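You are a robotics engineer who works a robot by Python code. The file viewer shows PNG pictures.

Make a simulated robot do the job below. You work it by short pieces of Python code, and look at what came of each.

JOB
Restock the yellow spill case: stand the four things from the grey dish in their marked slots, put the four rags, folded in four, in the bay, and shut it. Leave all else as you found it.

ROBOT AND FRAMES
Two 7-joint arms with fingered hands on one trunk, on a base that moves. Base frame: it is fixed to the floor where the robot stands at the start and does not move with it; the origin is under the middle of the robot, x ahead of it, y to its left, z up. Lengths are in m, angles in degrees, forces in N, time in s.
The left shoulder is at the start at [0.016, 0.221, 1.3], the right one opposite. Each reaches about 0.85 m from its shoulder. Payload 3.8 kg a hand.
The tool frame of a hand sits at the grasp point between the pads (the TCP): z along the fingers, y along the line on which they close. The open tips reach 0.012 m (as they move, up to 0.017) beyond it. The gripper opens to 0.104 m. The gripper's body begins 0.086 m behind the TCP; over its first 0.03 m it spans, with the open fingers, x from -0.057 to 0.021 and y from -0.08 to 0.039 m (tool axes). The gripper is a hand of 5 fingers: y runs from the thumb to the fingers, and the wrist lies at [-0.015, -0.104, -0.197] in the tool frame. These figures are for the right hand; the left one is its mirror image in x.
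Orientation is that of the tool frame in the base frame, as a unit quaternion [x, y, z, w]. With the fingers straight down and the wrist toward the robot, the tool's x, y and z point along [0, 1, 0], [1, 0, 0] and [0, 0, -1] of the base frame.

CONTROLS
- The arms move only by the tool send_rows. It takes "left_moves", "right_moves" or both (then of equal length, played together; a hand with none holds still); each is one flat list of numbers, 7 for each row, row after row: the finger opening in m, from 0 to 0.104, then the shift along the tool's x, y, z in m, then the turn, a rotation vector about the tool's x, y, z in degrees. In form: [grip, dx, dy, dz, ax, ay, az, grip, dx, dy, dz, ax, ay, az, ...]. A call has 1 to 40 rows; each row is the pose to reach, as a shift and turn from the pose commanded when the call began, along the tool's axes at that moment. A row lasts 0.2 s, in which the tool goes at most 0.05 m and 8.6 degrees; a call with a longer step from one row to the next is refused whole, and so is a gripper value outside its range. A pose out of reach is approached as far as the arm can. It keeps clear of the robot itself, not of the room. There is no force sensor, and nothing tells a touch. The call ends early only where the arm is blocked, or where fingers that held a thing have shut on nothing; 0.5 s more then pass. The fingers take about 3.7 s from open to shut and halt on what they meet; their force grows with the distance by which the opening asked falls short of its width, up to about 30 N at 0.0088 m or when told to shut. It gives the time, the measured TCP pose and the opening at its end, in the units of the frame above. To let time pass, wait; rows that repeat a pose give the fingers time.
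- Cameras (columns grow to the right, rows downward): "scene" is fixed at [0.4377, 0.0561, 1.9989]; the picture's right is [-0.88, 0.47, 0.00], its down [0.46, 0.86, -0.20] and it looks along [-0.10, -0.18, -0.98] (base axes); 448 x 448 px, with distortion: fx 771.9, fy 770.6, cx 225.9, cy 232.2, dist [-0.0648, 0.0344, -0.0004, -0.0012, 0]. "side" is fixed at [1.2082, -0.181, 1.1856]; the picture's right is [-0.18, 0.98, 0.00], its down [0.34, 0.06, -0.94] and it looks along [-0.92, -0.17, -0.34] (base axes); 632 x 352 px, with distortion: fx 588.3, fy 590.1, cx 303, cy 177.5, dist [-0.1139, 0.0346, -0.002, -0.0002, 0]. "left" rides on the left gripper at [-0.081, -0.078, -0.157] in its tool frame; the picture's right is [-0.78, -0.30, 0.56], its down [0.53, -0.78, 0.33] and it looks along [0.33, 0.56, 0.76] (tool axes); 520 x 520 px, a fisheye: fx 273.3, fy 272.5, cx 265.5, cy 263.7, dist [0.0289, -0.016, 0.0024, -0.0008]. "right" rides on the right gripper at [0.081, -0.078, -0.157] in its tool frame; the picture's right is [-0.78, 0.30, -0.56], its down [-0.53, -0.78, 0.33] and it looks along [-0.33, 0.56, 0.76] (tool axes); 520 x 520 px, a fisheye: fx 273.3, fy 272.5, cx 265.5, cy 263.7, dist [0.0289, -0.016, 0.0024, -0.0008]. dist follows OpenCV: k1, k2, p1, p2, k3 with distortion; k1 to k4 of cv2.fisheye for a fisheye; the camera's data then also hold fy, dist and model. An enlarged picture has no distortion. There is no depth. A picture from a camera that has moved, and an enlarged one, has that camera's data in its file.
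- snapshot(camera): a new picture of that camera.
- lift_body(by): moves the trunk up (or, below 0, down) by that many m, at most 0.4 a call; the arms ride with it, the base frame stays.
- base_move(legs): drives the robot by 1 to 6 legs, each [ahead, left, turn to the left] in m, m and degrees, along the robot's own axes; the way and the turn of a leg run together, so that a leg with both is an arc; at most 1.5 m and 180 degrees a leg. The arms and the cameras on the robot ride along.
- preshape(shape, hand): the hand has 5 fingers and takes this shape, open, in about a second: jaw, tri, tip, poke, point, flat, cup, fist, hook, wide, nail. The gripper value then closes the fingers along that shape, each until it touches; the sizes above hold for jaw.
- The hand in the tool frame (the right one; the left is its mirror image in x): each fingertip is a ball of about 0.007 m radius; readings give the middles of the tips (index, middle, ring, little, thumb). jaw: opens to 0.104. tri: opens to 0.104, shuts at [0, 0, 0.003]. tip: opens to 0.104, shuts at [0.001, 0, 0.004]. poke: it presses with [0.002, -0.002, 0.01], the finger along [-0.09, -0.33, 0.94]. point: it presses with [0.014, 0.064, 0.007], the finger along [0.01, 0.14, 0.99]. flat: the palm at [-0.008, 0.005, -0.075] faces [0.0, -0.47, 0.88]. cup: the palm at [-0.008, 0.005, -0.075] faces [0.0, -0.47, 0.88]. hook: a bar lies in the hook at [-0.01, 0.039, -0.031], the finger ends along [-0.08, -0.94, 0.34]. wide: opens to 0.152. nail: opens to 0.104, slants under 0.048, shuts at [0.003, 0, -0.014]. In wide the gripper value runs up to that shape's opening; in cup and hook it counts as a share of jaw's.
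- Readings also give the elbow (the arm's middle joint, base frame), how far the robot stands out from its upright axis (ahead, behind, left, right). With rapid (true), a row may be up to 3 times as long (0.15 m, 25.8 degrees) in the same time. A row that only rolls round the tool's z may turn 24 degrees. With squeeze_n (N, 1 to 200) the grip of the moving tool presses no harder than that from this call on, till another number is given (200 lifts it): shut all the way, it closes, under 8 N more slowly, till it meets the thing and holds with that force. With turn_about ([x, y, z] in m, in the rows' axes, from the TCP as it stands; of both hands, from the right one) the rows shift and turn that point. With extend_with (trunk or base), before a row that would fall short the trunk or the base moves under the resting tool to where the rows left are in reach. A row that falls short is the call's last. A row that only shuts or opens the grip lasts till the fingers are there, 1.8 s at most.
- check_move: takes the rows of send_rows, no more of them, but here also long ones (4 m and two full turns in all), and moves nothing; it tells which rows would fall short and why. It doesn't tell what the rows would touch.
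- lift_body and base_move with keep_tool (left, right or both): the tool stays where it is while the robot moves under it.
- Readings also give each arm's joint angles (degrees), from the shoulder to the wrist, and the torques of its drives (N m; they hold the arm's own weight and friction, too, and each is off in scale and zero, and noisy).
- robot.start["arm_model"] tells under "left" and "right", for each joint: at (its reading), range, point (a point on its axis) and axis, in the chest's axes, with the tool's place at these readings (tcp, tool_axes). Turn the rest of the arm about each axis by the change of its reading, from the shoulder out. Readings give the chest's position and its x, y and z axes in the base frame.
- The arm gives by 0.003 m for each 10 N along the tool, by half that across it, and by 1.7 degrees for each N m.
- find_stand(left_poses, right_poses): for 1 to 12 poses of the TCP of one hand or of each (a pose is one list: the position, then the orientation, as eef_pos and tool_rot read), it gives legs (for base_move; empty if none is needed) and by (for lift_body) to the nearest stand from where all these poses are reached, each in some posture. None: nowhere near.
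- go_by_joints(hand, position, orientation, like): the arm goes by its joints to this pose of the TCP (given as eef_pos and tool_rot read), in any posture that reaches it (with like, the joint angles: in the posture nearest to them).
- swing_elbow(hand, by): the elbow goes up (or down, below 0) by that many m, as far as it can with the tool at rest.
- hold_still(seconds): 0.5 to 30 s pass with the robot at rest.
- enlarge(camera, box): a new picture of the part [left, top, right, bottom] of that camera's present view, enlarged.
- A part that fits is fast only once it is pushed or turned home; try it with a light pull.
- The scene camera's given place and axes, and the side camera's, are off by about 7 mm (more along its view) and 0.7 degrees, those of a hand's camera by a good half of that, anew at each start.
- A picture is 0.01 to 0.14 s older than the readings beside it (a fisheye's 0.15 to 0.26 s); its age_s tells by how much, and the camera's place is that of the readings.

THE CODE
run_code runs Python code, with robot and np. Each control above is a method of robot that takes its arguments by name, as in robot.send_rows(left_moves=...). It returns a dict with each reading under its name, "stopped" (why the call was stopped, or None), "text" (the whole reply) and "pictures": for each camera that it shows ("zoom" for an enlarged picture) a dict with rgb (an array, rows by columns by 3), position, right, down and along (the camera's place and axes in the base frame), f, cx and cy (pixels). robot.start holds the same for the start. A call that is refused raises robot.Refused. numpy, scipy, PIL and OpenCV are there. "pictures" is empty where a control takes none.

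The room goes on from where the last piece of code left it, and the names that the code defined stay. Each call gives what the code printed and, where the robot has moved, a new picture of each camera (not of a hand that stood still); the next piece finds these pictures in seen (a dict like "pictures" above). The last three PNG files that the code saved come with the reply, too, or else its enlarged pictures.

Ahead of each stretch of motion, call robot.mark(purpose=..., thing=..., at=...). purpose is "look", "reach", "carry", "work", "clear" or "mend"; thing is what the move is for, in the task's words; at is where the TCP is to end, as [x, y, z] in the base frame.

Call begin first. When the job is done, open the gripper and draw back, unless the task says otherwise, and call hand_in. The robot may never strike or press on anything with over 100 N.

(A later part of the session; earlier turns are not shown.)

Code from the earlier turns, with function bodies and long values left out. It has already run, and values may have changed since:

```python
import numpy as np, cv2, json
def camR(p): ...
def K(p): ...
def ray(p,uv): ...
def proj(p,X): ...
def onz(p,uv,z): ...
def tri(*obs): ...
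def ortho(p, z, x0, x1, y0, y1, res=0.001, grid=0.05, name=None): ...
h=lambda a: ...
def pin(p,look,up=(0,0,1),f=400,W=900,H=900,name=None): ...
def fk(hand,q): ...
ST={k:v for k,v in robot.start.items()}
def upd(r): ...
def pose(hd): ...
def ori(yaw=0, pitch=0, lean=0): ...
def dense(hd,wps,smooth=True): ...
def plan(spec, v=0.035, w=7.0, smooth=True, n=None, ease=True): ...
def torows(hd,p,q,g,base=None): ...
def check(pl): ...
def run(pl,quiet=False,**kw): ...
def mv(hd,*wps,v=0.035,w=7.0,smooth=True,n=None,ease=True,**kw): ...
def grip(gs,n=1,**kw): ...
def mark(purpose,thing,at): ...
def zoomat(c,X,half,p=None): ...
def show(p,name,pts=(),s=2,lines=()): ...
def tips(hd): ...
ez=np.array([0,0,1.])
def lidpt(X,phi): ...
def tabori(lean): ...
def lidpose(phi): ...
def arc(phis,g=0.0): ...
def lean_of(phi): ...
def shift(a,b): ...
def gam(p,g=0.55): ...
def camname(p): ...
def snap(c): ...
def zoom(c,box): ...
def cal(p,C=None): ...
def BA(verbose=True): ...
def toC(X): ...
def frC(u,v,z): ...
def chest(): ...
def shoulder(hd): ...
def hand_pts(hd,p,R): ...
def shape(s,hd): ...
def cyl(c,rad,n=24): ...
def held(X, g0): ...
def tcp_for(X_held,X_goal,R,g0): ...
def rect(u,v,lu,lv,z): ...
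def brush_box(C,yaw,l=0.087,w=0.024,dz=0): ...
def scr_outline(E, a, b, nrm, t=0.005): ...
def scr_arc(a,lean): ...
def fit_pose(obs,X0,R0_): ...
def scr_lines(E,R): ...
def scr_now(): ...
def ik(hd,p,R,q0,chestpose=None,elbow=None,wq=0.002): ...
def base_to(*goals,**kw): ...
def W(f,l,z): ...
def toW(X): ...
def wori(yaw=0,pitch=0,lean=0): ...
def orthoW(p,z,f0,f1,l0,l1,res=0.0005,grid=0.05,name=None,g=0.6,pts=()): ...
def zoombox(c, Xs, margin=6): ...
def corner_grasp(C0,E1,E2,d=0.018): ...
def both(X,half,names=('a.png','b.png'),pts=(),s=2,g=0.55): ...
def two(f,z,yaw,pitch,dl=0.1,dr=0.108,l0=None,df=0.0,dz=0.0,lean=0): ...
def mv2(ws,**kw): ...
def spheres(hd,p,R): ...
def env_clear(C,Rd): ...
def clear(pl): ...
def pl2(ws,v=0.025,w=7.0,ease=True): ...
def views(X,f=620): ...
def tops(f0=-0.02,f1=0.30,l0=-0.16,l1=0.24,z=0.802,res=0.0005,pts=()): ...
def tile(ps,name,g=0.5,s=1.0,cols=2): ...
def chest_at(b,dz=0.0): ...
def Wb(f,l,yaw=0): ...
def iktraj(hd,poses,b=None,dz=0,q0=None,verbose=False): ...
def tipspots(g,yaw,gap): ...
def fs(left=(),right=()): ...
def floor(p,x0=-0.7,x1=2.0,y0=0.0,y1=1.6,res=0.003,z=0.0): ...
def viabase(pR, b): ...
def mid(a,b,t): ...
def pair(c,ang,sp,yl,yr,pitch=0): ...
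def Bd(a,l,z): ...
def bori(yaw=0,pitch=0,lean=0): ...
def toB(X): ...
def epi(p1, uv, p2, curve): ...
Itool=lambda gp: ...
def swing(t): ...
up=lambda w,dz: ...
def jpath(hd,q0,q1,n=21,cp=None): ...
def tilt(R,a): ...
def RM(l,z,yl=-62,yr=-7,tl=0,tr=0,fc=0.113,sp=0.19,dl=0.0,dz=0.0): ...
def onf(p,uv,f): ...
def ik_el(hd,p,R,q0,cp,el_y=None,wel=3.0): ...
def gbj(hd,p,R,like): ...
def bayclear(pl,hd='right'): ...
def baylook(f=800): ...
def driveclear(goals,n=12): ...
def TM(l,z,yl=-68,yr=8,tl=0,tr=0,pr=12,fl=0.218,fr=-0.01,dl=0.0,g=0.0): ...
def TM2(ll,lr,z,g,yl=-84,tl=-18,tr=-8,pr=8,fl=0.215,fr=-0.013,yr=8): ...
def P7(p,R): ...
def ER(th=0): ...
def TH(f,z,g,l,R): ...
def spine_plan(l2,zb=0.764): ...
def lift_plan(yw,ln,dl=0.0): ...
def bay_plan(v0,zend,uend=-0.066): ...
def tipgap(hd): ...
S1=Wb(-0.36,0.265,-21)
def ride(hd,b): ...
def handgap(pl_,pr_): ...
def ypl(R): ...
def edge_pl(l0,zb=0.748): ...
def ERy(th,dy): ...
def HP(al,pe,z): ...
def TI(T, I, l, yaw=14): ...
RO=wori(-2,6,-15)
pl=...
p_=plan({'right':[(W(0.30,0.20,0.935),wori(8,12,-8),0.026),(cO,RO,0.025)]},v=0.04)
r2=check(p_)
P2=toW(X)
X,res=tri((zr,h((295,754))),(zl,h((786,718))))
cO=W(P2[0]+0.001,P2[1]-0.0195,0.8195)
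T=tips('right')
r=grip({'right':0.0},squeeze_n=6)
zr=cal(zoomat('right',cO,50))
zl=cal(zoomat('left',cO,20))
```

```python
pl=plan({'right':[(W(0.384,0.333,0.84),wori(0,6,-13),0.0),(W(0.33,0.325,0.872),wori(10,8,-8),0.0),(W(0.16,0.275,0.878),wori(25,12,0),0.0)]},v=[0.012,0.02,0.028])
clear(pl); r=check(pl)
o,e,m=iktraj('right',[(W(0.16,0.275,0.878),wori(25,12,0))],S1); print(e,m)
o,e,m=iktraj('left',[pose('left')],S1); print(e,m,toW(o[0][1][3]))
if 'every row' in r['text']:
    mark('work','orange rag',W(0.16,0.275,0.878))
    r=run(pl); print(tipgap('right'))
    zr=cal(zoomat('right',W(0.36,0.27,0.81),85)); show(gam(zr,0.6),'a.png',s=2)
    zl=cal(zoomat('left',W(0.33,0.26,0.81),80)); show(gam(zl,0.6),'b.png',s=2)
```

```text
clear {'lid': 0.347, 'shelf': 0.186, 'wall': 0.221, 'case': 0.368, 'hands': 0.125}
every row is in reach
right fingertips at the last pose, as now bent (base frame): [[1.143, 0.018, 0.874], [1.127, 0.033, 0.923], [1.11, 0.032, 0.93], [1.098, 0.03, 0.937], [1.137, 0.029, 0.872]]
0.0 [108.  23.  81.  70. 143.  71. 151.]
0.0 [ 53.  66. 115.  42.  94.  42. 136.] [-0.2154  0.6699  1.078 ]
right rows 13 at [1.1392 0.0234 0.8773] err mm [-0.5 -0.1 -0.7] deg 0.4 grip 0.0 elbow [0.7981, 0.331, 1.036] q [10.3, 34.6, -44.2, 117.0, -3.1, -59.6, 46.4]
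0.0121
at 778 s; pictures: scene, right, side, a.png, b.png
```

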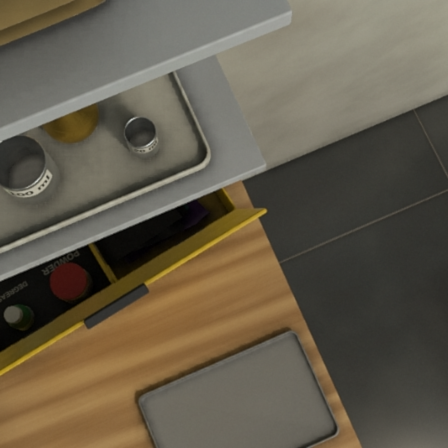

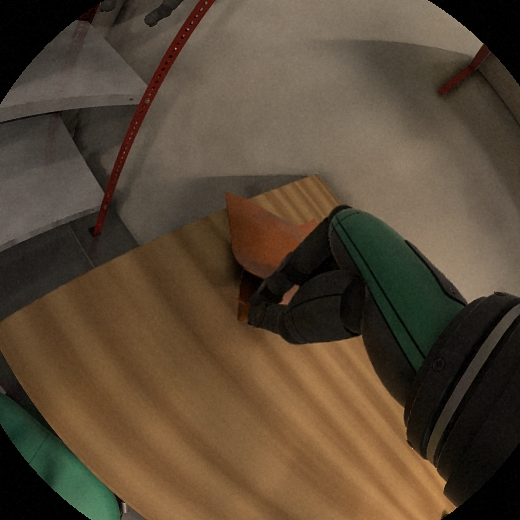

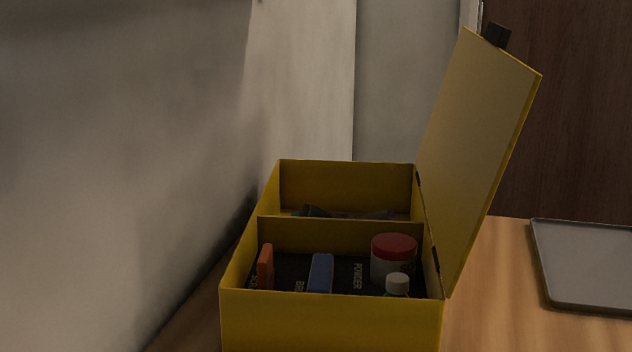

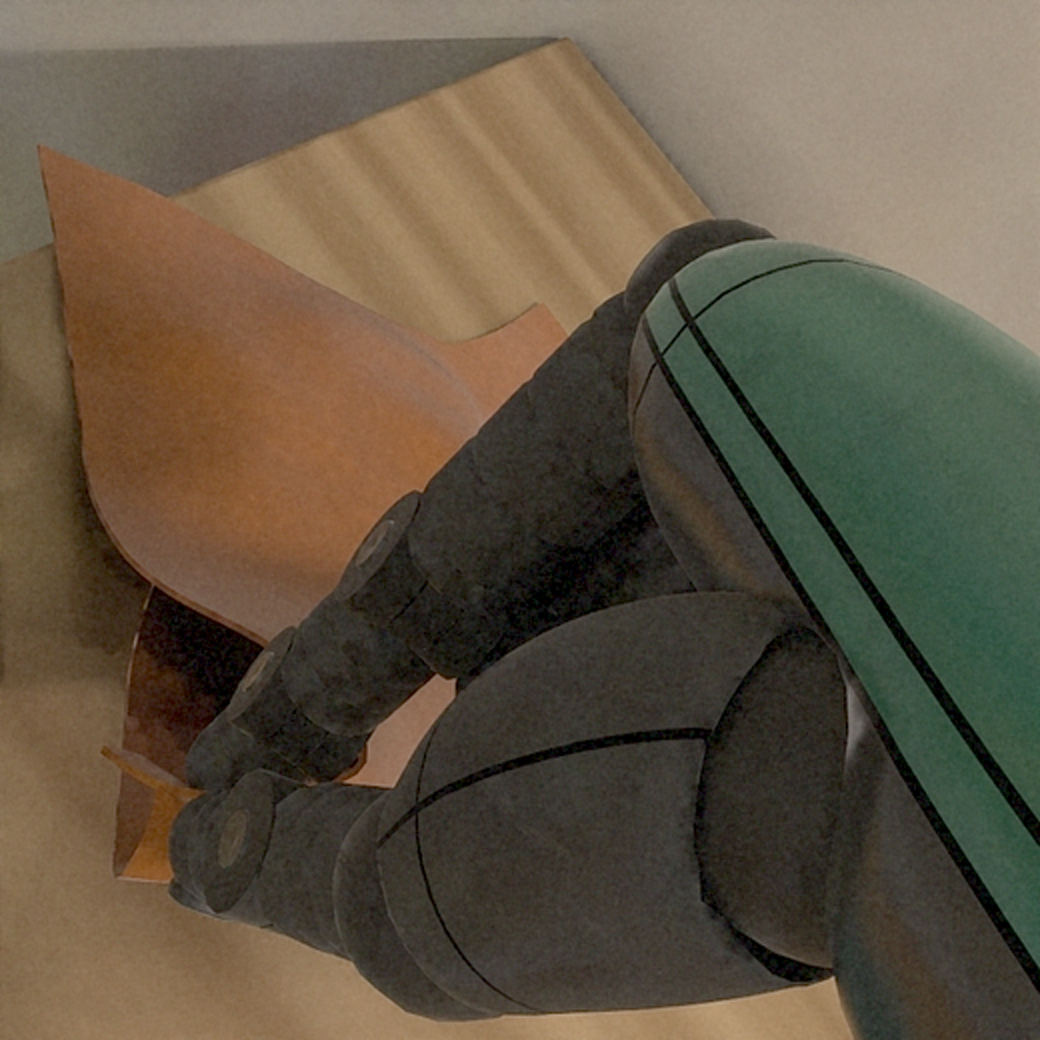

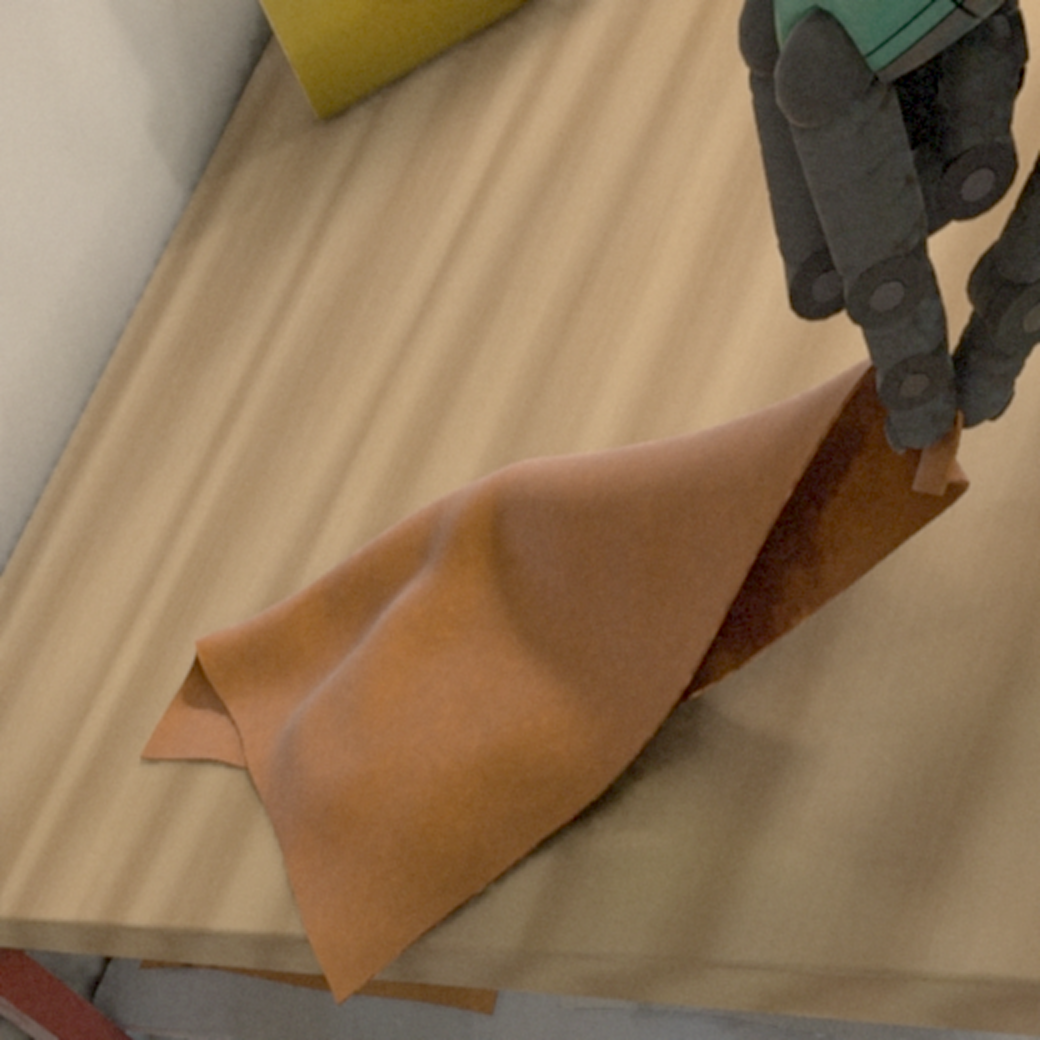

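```python
X,res=tri((zr,h((39,146))),(zl,h((338,1002)))); print('P1',toW(X),res)
mark('work','orange rag',pose('right')[0])
r=base_to(S1,keep_tool='both'); print(r['stopped'],tipgap('right'),ST['right_joint angles'],ST['left_joint angles'],ST['chest position'],ST['stands out'])
print(toW(pose('left')[0]),ypl(pose('left')[1]),toW(pose('right')[0]))
zr=cal(zoomat('right',W(0.33,0.36,0.81),55)); show(gam(zr,0.6),'a.png',s=2)
zl=cal(zoomat('left',W(0.33,0.36,0.81),55)); show(gam(zl,0.6),'b.png',s=2)
```

```text
P1 [0.3193 0.4071 0.8017] [0.0002 0.0002]
base [1.1657, 0.5465, -115.6] R [1.1394, 0.0255, 0.8778] L [1.4228, -0.0134, 0.9569]
None 0.0121 [39.8, -1.7, -62.9, 71.8, 18.8, -45.0, 18.0] [14.1, 104.7, -47.4, 102.4, 139.8, -20.5, -54.4] [1.1762, 0.5657, 1.2829] [0.53, 0.34, 0.59, 0.34]
[0.1761 0.56   0.9569] [-43.1   3.    0.7] [0.1581 0.2745 0.8778]
at 783 s; pictures: scene, side, a.png, b.png
```

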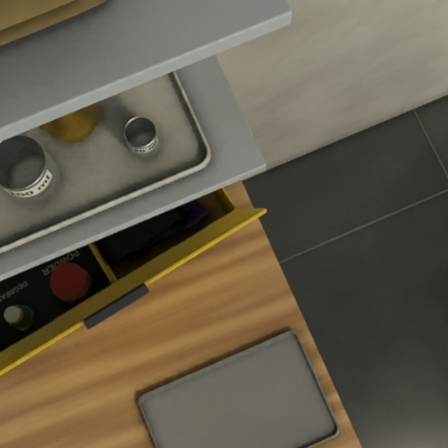

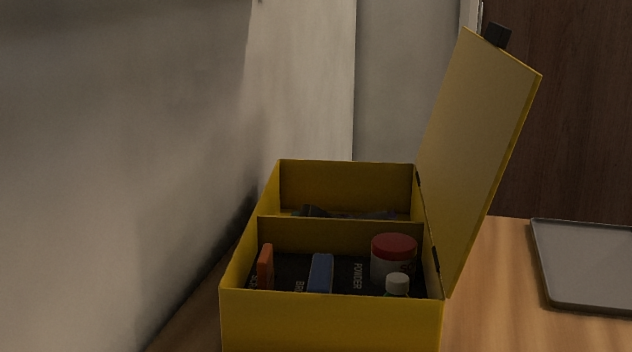

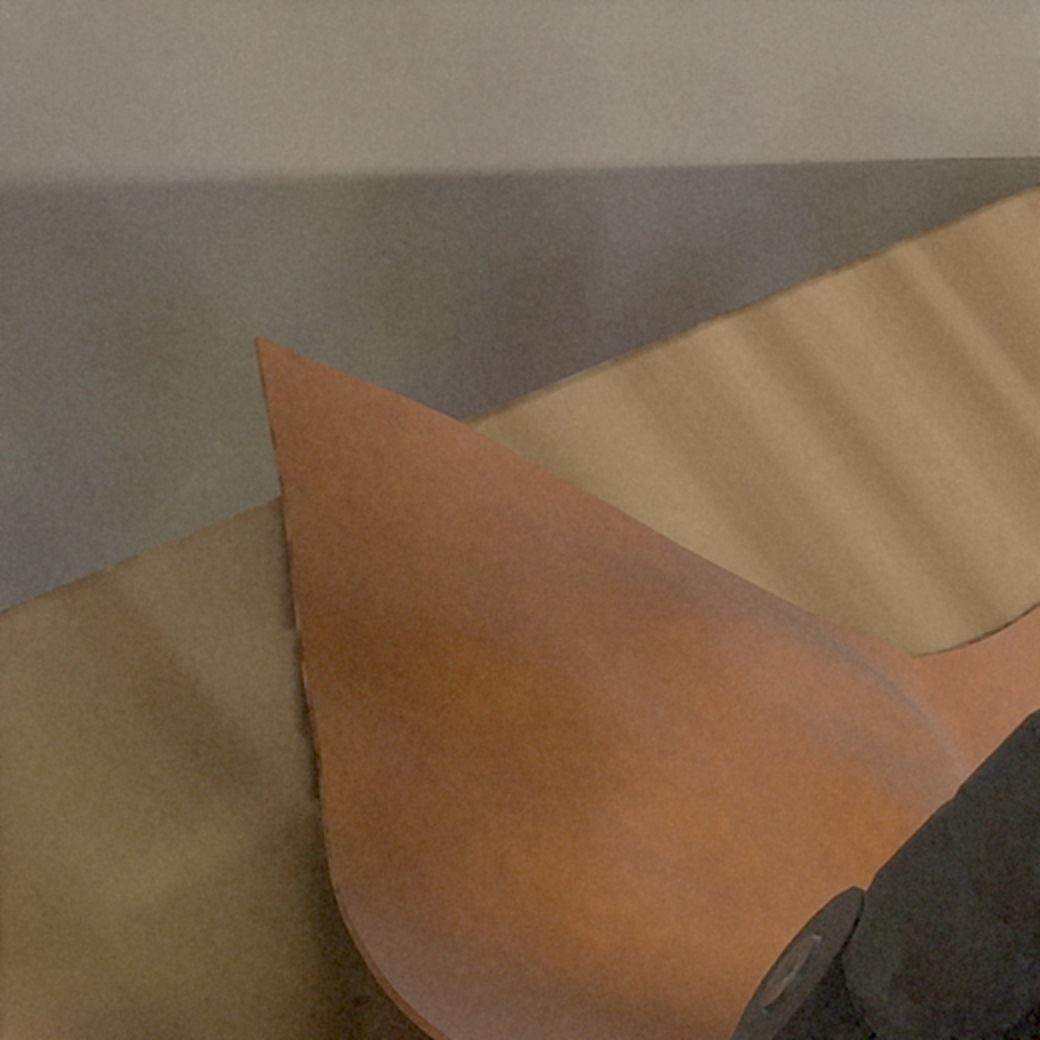

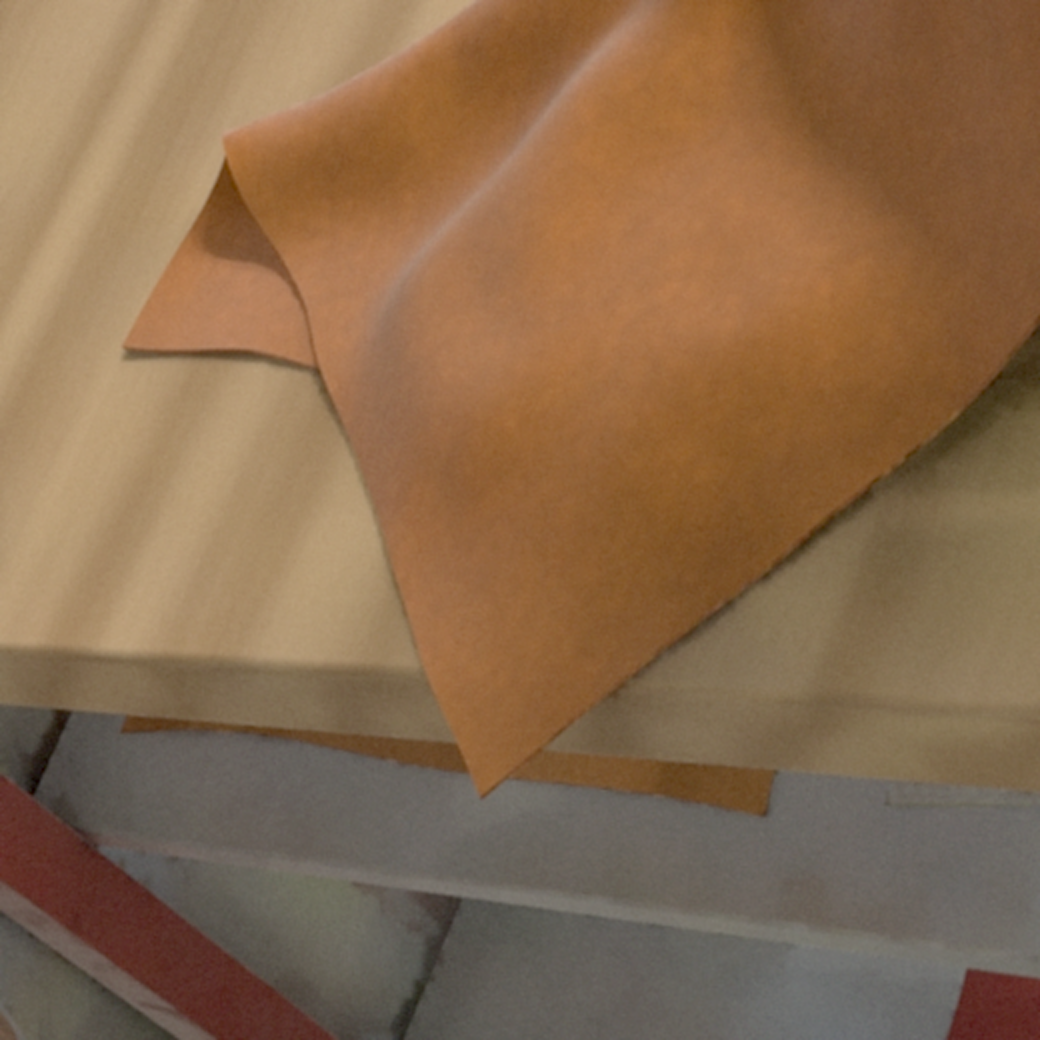

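```python
X,res=tri((zr,h((257,338))),(zl,h((483,797)))); print('P1',toW(X),res); P1=toW(X)
print('edges',toW(onz(zl,h((610,697)),0.802)),toW(onz(zl,h((424,672)),0.802)),'table',toW(onz(zl,h((300,660)),0.80)),toW(onz(zl,h((800,700)),0.80)),toW(onz(zr,h((280,497)),0.80)),toW(onz(zr,h((470,422)),0.80)))
print('elbow',toW(ST['left_elbow']),ST['left_elbow'])
for yw in (-45,-60,-75):
    for pt in (35,45,55):
        for ln in (-15,0):
            R=wori(yw,pt,ln); p=W(0.316,0.392,0.785)+R.apply([0,0.0225,-0.004])
            o,e,m=iktraj('left',[(p,R)],q0=[45,20,-30,50,40,0,-30])
            y=np.round(toW(p+R.apply([0,1,0]))-toW(p),2)
            print(yw,pt,ln,'err',e,'d',round(float(np.linalg.norm(o[0][1][5]-o[0][1][1])),3),o[0][0],'y',y)
```

```text
P1 [0.3196 0.4059 0.7992] [0.0007 0.0007]
edges [0.2978 0.3852 0.802 ] [0.3428 0.3822 0.802 ] table [0.3781 0.3798 0.8   ] [0.2607 0.3824 0.8   ] [0.2993 0.381  0.8   ] [0.3506 0.3805 0.8   ]
elbow [-0.1536  0.7287  1.3381] [1.6152, 0.3031, 1.3381]
-45 35 -15 err 0.0 d 0.584 [ 36.4  46.1 -66.1  51.7  32.5  23.6  16.2] y [ 0.47 -0.68  0.55]
-45 35 0 err 0.0 d 0.603 [ 42.9  43.4 -75.1  40.2  24.2  32.8  44. ] y [ 0.58 -0.58  0.57]
-45 45 -15 err 0.0 d 0.603 [ 33.1  40.3 -59.6  40.3  26.1  39.6  17.9] y [ 0.37 -0.63  0.68]
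-45 45 0 err 0.0 d 0.617 [ 38.3  35.9 -63.6  27.2  21.2  47.   39.9] y [ 0.5  -0.5   0.71]
-45 55 -15 err 0.0024 d 0.623 [ 38.2  26.5 -55.   11.2  18.   62.5  21.9] y [ 0.26 -0.56  0.79]
-45 55 0 err 0.007 d 0.623 [ 38.6  27.1 -55.2  11.   18.4  61.2  37.2] y [ 0.41 -0.41  0.82]
-60 35 -15 err 0.0 d 0.615 [ 45.1  39.1 -75.6  29.9  11.   45.7  36.7] y [ 0.28 -0.78  0.55]
-60 35 0 err 0.0075 d 0.623 [ 49.   30.4 -74.8  11.    2.3  56.5  56.7] y [ 0.41 -0.71  0.57]
-60 45 -15 err 0.0069 d 0.623 [ 43.9  29.6 -65.4  11.    7.1  62.1  33.5] y [ 0.2  -0.7   0.68]
-60 45 0 err 0.0151 d 0.623 [ 44.9  30.3 -65.9  11.    5.3  61.4  49.8] y [ 0.35 -0.61  0.71]
-60 55 -15 err 0.0195 d 0.624 [ 41.1  29.4 -61.1  11.   10.2  68.   29.4] y [ 0.1  -0.6   0.79]
-60 55 0 err 0.0245 d 0.623 [ 41.5  29.8 -60.1  11.    9.5  66.3  44.5] y [ 0.29 -0.5   0.82]
-75 35 -15 err 0.0138 d 0.623 [ 49.9  30.8 -76.4  11.   -2.   63.3  40.8] y [ 0.07 -0.83  0.55]
-75 35 0 err 0.0255 d 0.623 [ 51.7  31.3 -79.3  11.   -3.3  63.6  56.8] y [ 0.21 -0.79  0.57]
-75 45 -15 err 0.0253 d 0.623 [ 46.4  31.1 -66.7  11.   -3.1  68.7  36.9] y [ 0.01 -0.73  0.68]
-75 45 0 err 0.0336 d 0.623 [ 48.1  31.7 -72.7  11.    0.7  67.7  52. ] y [ 0.18 -0.68  0.71]
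-75 55 -15 err 0.0378 d 0.623 [ 44.2  31.4 -66.6  11.    3.9  73.7  33.5] y [-0.06 -0.61  0.79]
-75 55 0 err 0.0429 d 0.623 [ 44.7  31.6 -65.8  11.    3.4  71.8  48.6] y [ 0.15 -0.55  0.82]
at 783 s; pictures: none, as the robot has not moved
```

```python
RP=wori(-45,42,-15)
def LT(f,l,z,g,R=None):
    R=R or RP
    return (W(f,l,z)-R.apply([0,-(g/2+0.0075),0.004]),R,g)
def tabclear(pl,hd):
    out=9
    for p,R,g in zip(*pl[hd]):
        C,Rd=spheres(hd,p,R); C=C[:-1]; Rd=Rd[:-1]; C=np.vstack([C,p+R.apply([0,g/2+0.0075,0.004]),p+R.apply([0,-g/2-0.0075,0.004])]); Rd=np.r_[Rd,0.007,0.007]; w_=toW(C)
        d=np.sqrt(np.maximum(w_[:,1]-0.382,0)**2+np.maximum(np.maximum(w_[:,2]-0.80,0.774-w_[:,2]),0)**2+np.maximum(-w_[:,0],0)**2)-Rd
        out=min(out,d.min())
    print('table',round(float(out),4)); return out
pl=plan({'left':[(W(0.26,0.475,0.865),wori(-45,26,-9),0.035),LT(0.314,0.424,0.783,0.036)]},v=[0.035,0.022],w=7)
clear(pl); tabclear(pl,'left'); r=check(pl)
p_=plan({'left':[(W(0.26,0.475,0.865),wori(-45,26,-9),0.035),LT(0.314,0.424,0.783,0.036),LT(0.317,0.392,0.784,0.036),LT(0.317,0.391,0.812,0.028),LT(0.317,0.385,0.816,0.02)]},v=0.03); tabclear(p_,'left'); r2=check(p_)
if 'every row' in r['text'] and 'every row' in r2['text']:
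    mark('reach','orange rag',W(0.325,0.373,0.825))
    r=run(pl); print(toW(tips('left'))[[0,4]],ST['stands out'])
    X=W(0.318,0.40,0.80)
    zr=cal(zoomat('right',X,32)); show(gam(zr,0.6),'a.png',s=2)
    zl=cal(zoomat('left',X,70)); show(gam(zl,0.6),'b.png',s=2)
```

```text
clear {'lid': 0.511, 'shelf': 0.213, 'wall': 0.305, 'case': 0.512, 'hands': 0.133}
table 0.0114
every row is in reach
left fingertips at the last pose, as now bent (base frame): [[1.243, -0.159, 0.815], [1.286, -0.125, 0.835], [1.302, -0.132, 0.844], [1.312, -0.135, 0.851], [1.276, -0.141, 0.784]]
table 0.0051
every row is in reach
left fingertips at the last pose, as now bent (base frame): [[1.209, -0.156, 0.843], [1.253, -0.122, 0.863], [1.268, -0.129, 0.871], [1.279, -0.132, 0.879], [1.243, -0.138, 0.812]]
left rows 11 at [ 1.2614 -0.1478  0.8018] err mm [ 0.1 -0.1 -0.6] deg 0.0 grip 0.0361 elbow [1.4351, 0.2771, 1.0461] q [19.9, 28.7, -6.7, 42.7, 138.1, -40.2, -133.4]
[[0.335  0.3913 0.8157]
 [0.3129 0.4246 0.7827]] [0.61, 0.34, 0.52, 0.34]
at 786 s; pictures: scene, left, side, a.png, b.png
```

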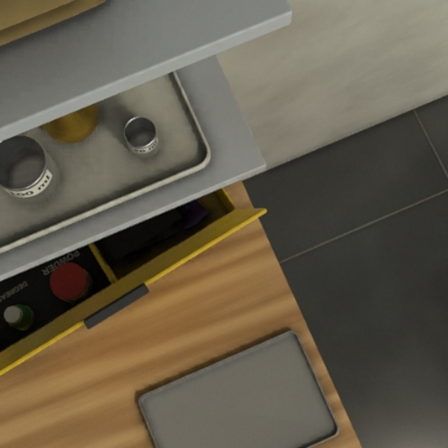

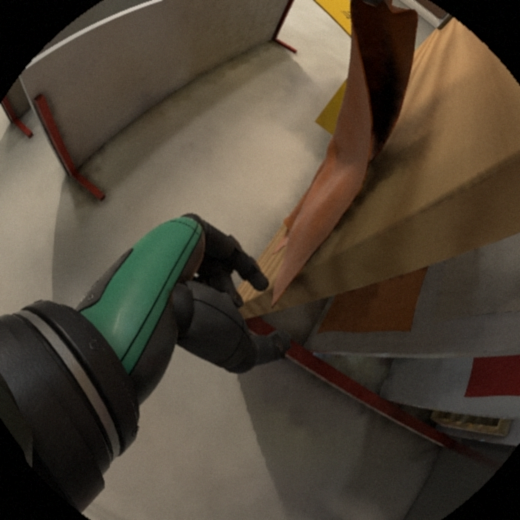

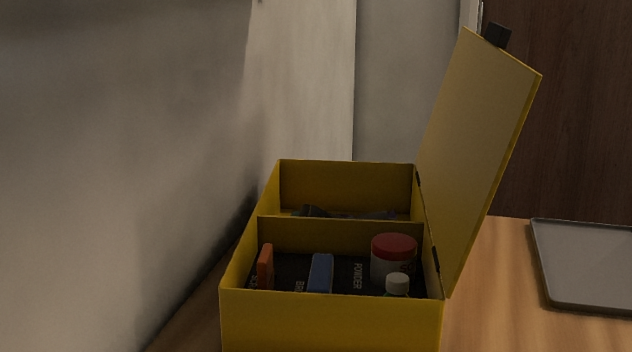

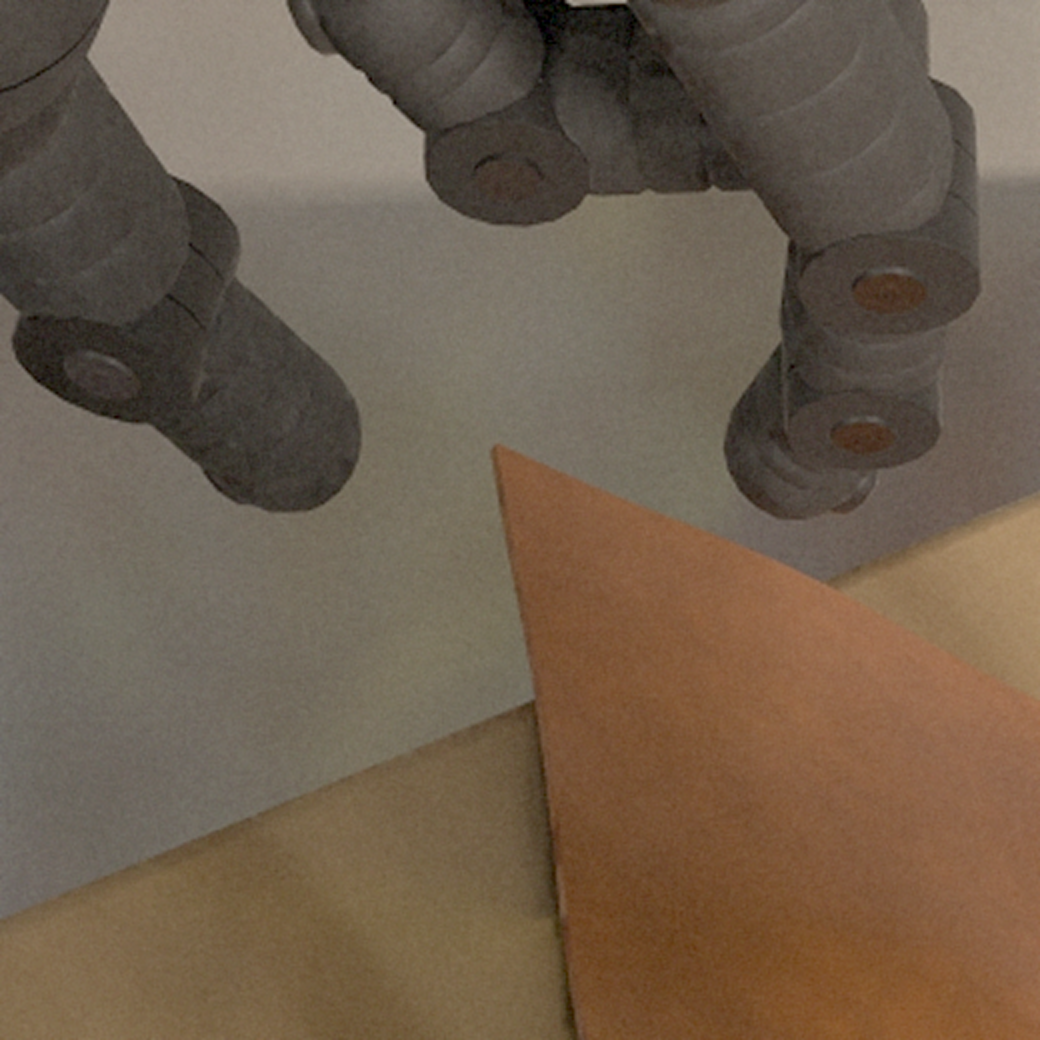

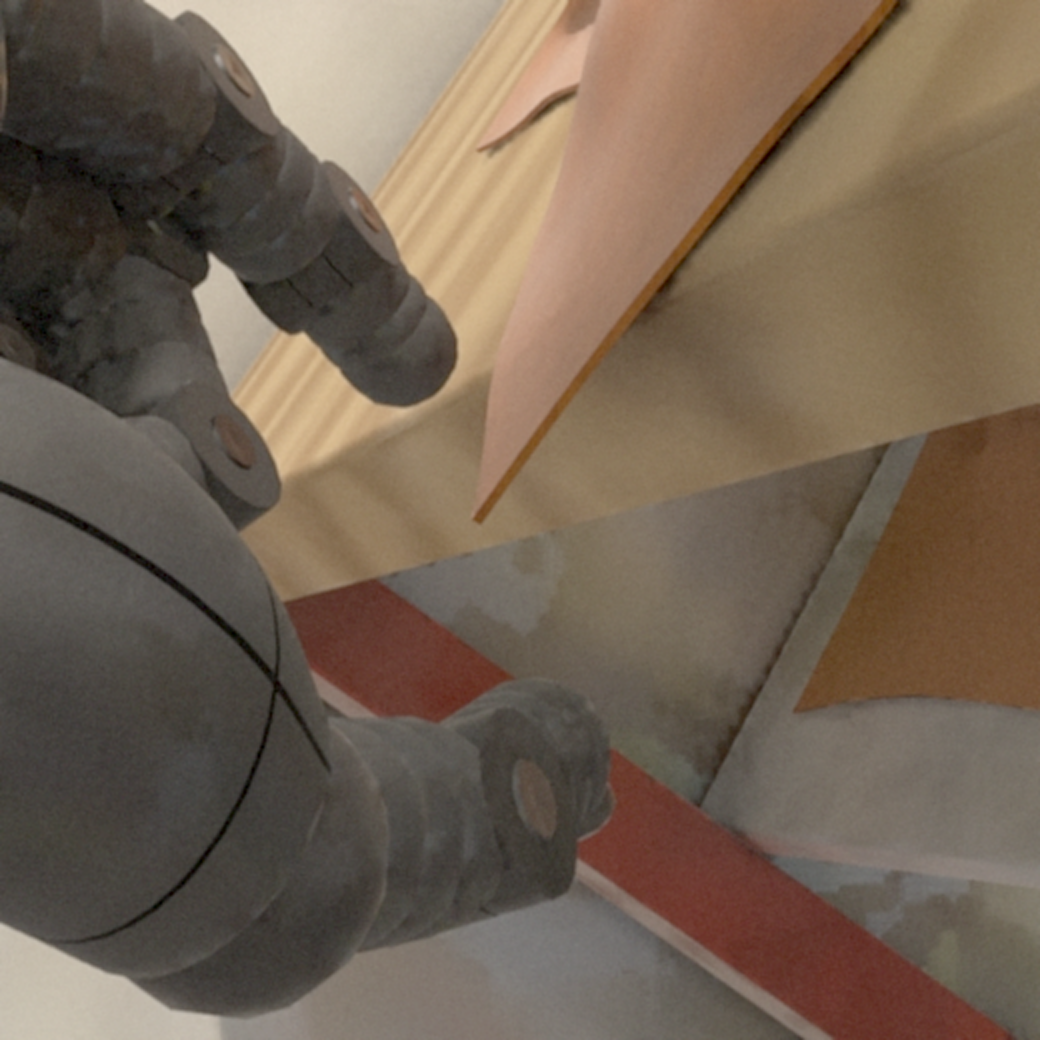

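```python
X,res=tri((zr,h((497,446))),(zl,h((477,521)))); print('P1',toW(X),res); P1=toW(X)
X,res=tri((zr,h((290,440))),(zl,h((545,750)))); print('thumb',toW(X),res)
X,res=tri((zr,h((535,702))),(zl,h((645,300)))); print('edge x',toW(X),res)
f0,l1=P1[0]-0.001,P1[1]
wp=[LT(f0,l1-0.002,0.784,0.036),LT(f0,l1-0.0125,0.787,0.035),LT(f0,l1-0.013,0.806,0.028),LT(f0,l1-0.020,0.815,0.021)]
pl=plan({'left':wp},v=[0.012,0.008,0.008,0.007]); tabclear(pl,'left'); r=check(pl)
if 'every row' in r['text']:
    r=run(pl); print(toW(tips('left'))[[0,4]])
    X=W(0.32,0.385,0.82)
    zr=cal(zoomat('right',X,28)); show(gam(zr,0.6),'a.png',s=2)
    zl=cal(zoomat('left',X,60)); show(gam(zl,0.6),'b.png',s=2)
```

```text
P1 [0.3208 0.4065 0.7997] [0.0007 0.0007]
thumb [0.3194 0.4223 0.7818] [0.0004 0.0004]
edge x [0.3014 0.3826 0.8006] [0.0021 0.0021]
table 0.0048
every row is in reach
left fingertips at the last pose, as now bent (base frame): [[1.209, -0.159, 0.843], [1.253, -0.125, 0.863], [1.269, -0.132, 0.871], [1.28, -0.135, 0.879], [1.244, -0.141, 0.811]]
left rows 8 at [ 1.2286 -0.1481  0.8294] err mm [ 0.  -0.1 -0.1] deg 0.0 grip 0.0202 elbow [1.447, 0.2859, 1.0448] q [17.2, 30.6, -11.1, 54.2, 138.0, -31.3, -127.1]
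[[0.3318 0.3647 0.8364]
 [0.3204 0.3867 0.8168]]
at 788 s; pictures: scene, left, side, a.png, b.png
```

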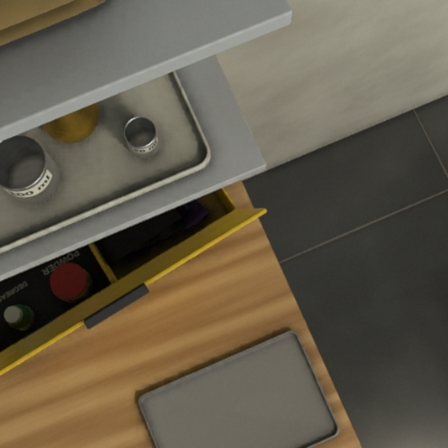

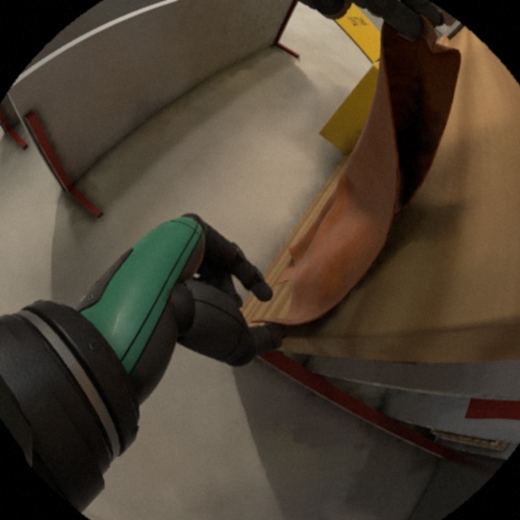

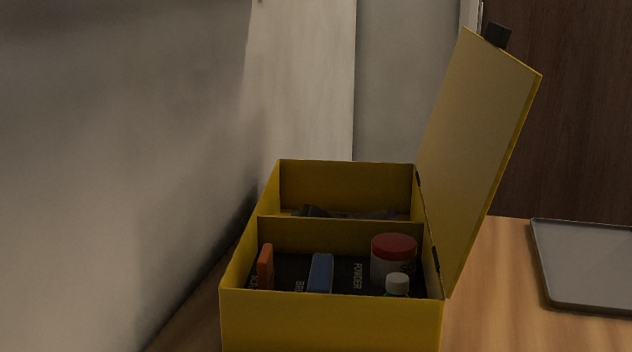

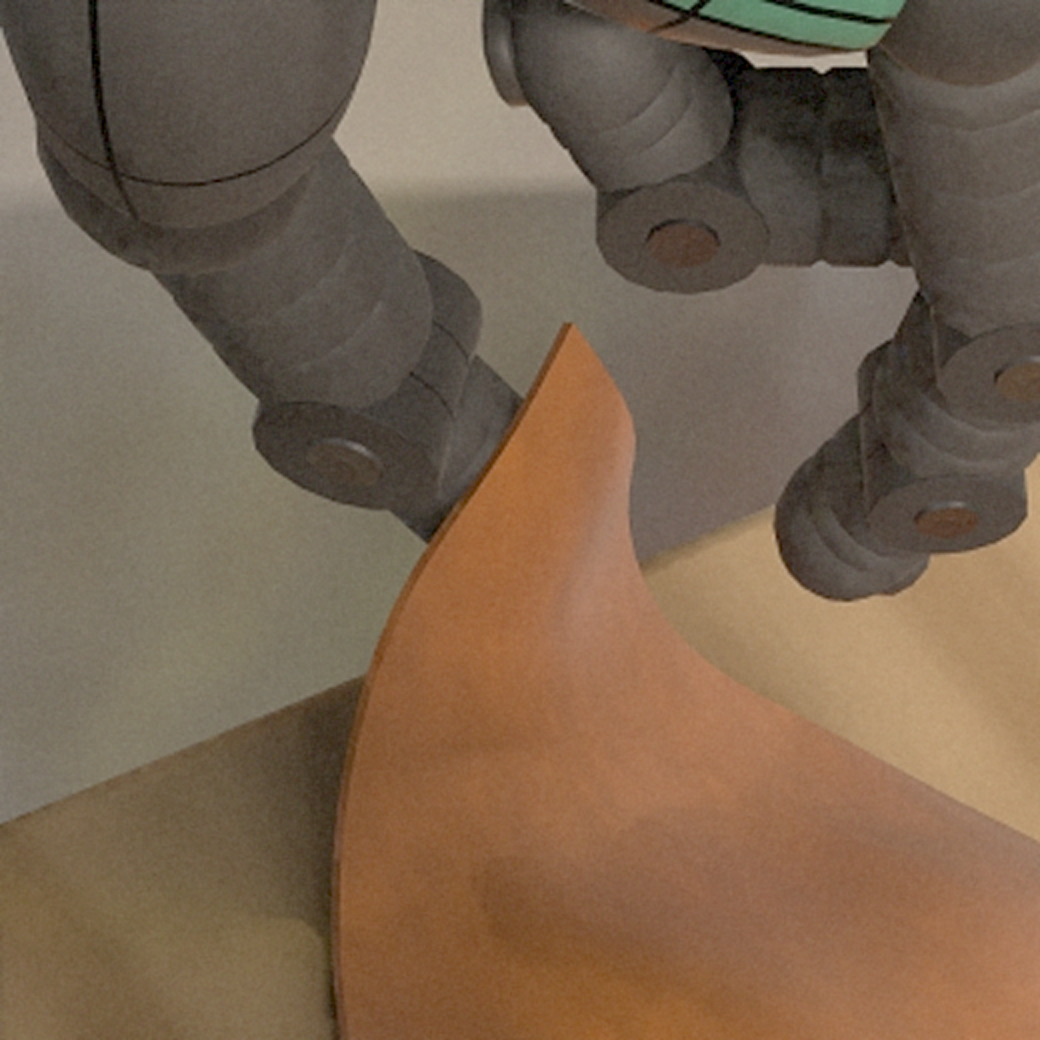

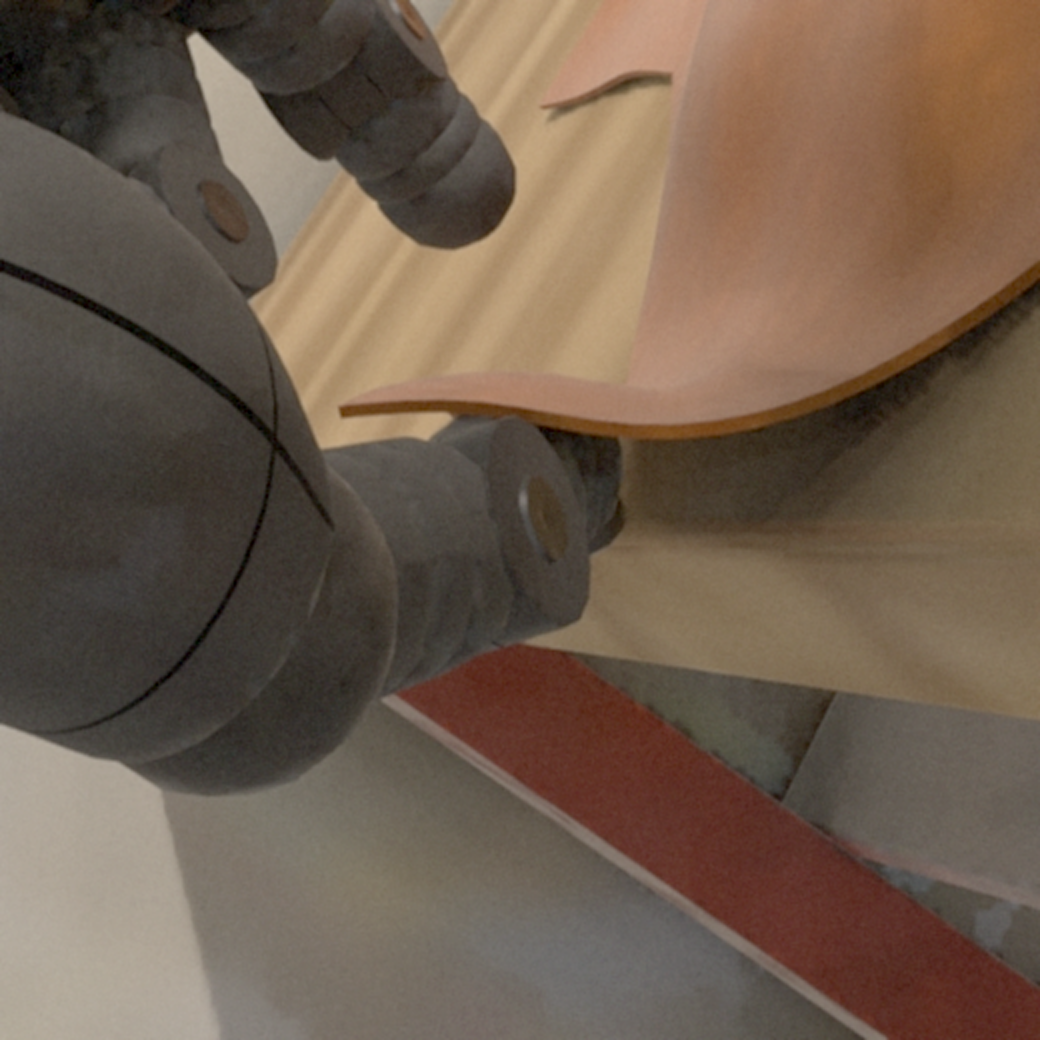

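```python
r=grip({'left':0.0},squeeze_n=6); print(tipgap('left'),tipgap('right'),toW(tips('left'))[[0,4]],toW(pose('left')[0]),np.linalg.norm(pose('left')[0]-pose('right')[0]))
X=W(0.32,0.38,0.825)
zr=cal(zoomat('right',X,28)); show(gam(zr,0.6),'a.png',s=2)
zl=cal(zoomat('left',X,60)); show(gam(zl,0.6),'b.png',s=2)
```

```text
{'left': 0.0}
0.0126 0.0121 [[0.3294 0.3695 0.8293]
 [0.3238 0.3778 0.8216]] [0.3248 0.3761 0.8294] 0.2009111495163969
at 790 s; pictures: scene, left, side, a.png, b.png
```

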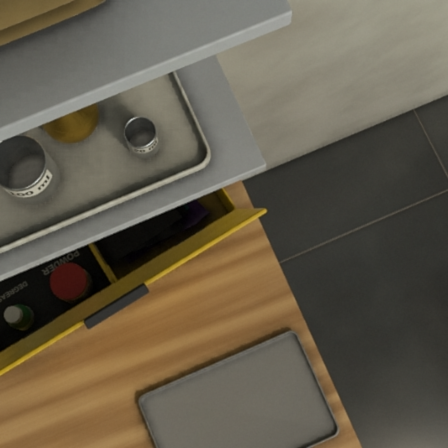

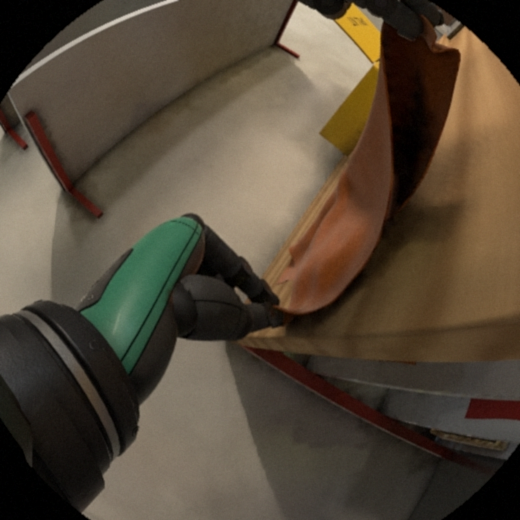

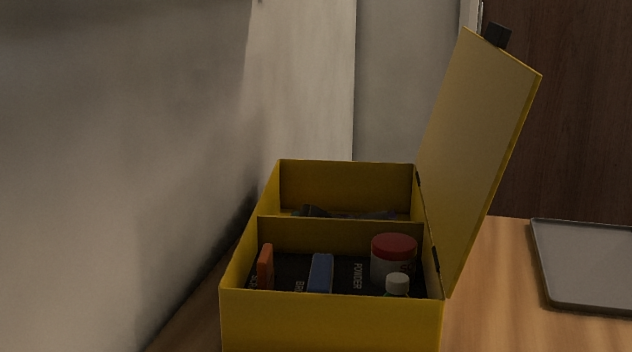

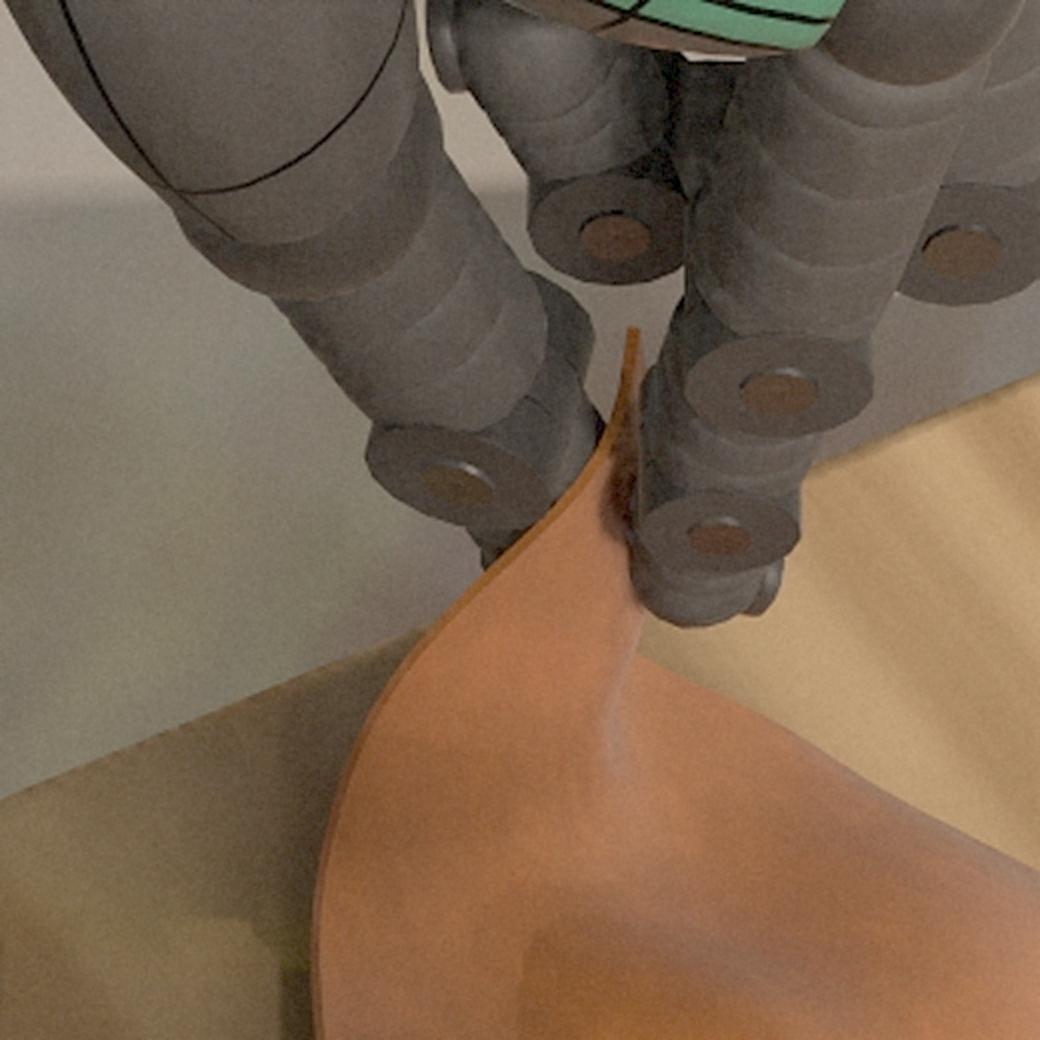

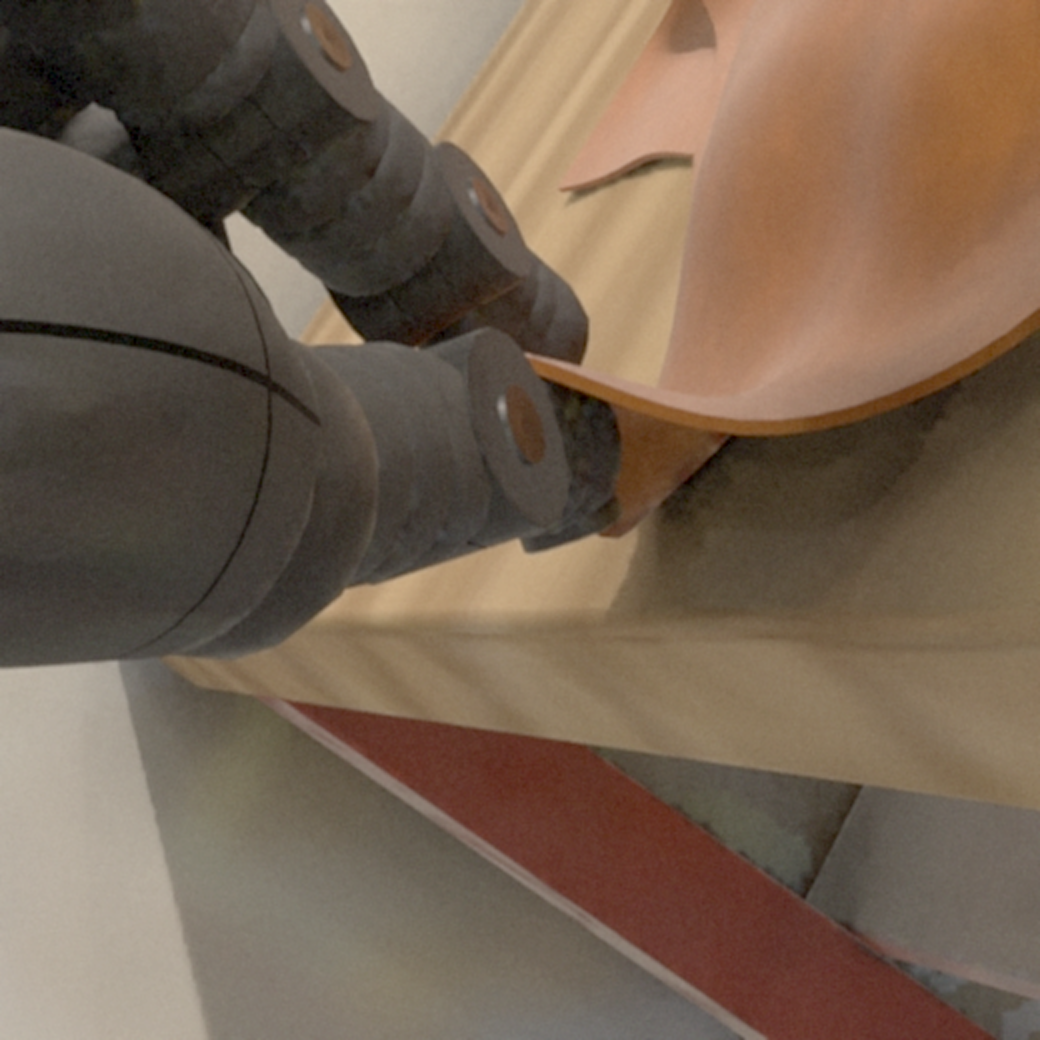

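```python
ws=[((W(0.305,0.352,0.872),wori(-51,29,-10),0.0),(W(0.115,0.272,0.902),wori(24,12),0.0)),
    ((W(0.25,0.30,0.97),wori(-62,12,-4),0.0),(W(0.035,0.27,0.98),wori(21,12),0.0)),
    TM(0.27,1.10,yl=-70,yr=18,fl=0.212,fr=-0.016)]
pl=pl2(ws,v=[0.018,0.025,0.026]); clear(pl); r=check(pl)
if 'every row' in r['text']:
    mark('work','orange rag',ws[-1][0][0])
    r=run(pl); print(tipgap('left'),tipgap('right'))
    zr=cal(zoom('right',[120,160,360,400])); show(gam(zr,0.55),'b.png',s=2)
    zl=cal(zoom('left',[270,170,520,420])); show(gam(zl,0.55),'a.png',s=2)
```

```text
clear {'lid': 0.366, 'shelf': 0.102, 'wall': 0.302, 'case': 0.395, 'hands': 0.057}
every row is in reach
left fingertips at the last pose, as now bent (base frame): [[1.124, -0.028, 1.096], [1.136, -0.036, 1.152], [1.143, -0.05, 1.16], [1.146, -0.061, 1.167], [1.135, -0.026, 1.095]]
right fingertips at the last pose, as now bent (base frame): [[1.15, 0.195, 1.097], [1.136, 0.211, 1.158], [1.119, 0.211, 1.163], [1.107, 0.209, 1.168], [1.145, 0.205, 1.095]]
left rows 15 at [ 1.1302 -0.0281  1.1004] err mm [-0.7 -0.1  0.4] deg 0.2 grip 0.0 elbow [1.5009, 0.1778, 1.275] q [88.2, 60.3, -83.0, 94.5, 99.0, -58.5, -17.2]
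right rows 15 at [1.1474 0.2    1.1003] err mm [-0.2  0.6  0.3] deg 0.2 grip 0.0 elbow [0.8681, 0.4481, 1.066] q [41.4, 6.2, -60.8, 129.1, 14.6, -97.1, 38.1]
0.0108 0.0121
at 795 s; pictures: scene, right, left, side, b.png, a.png
```

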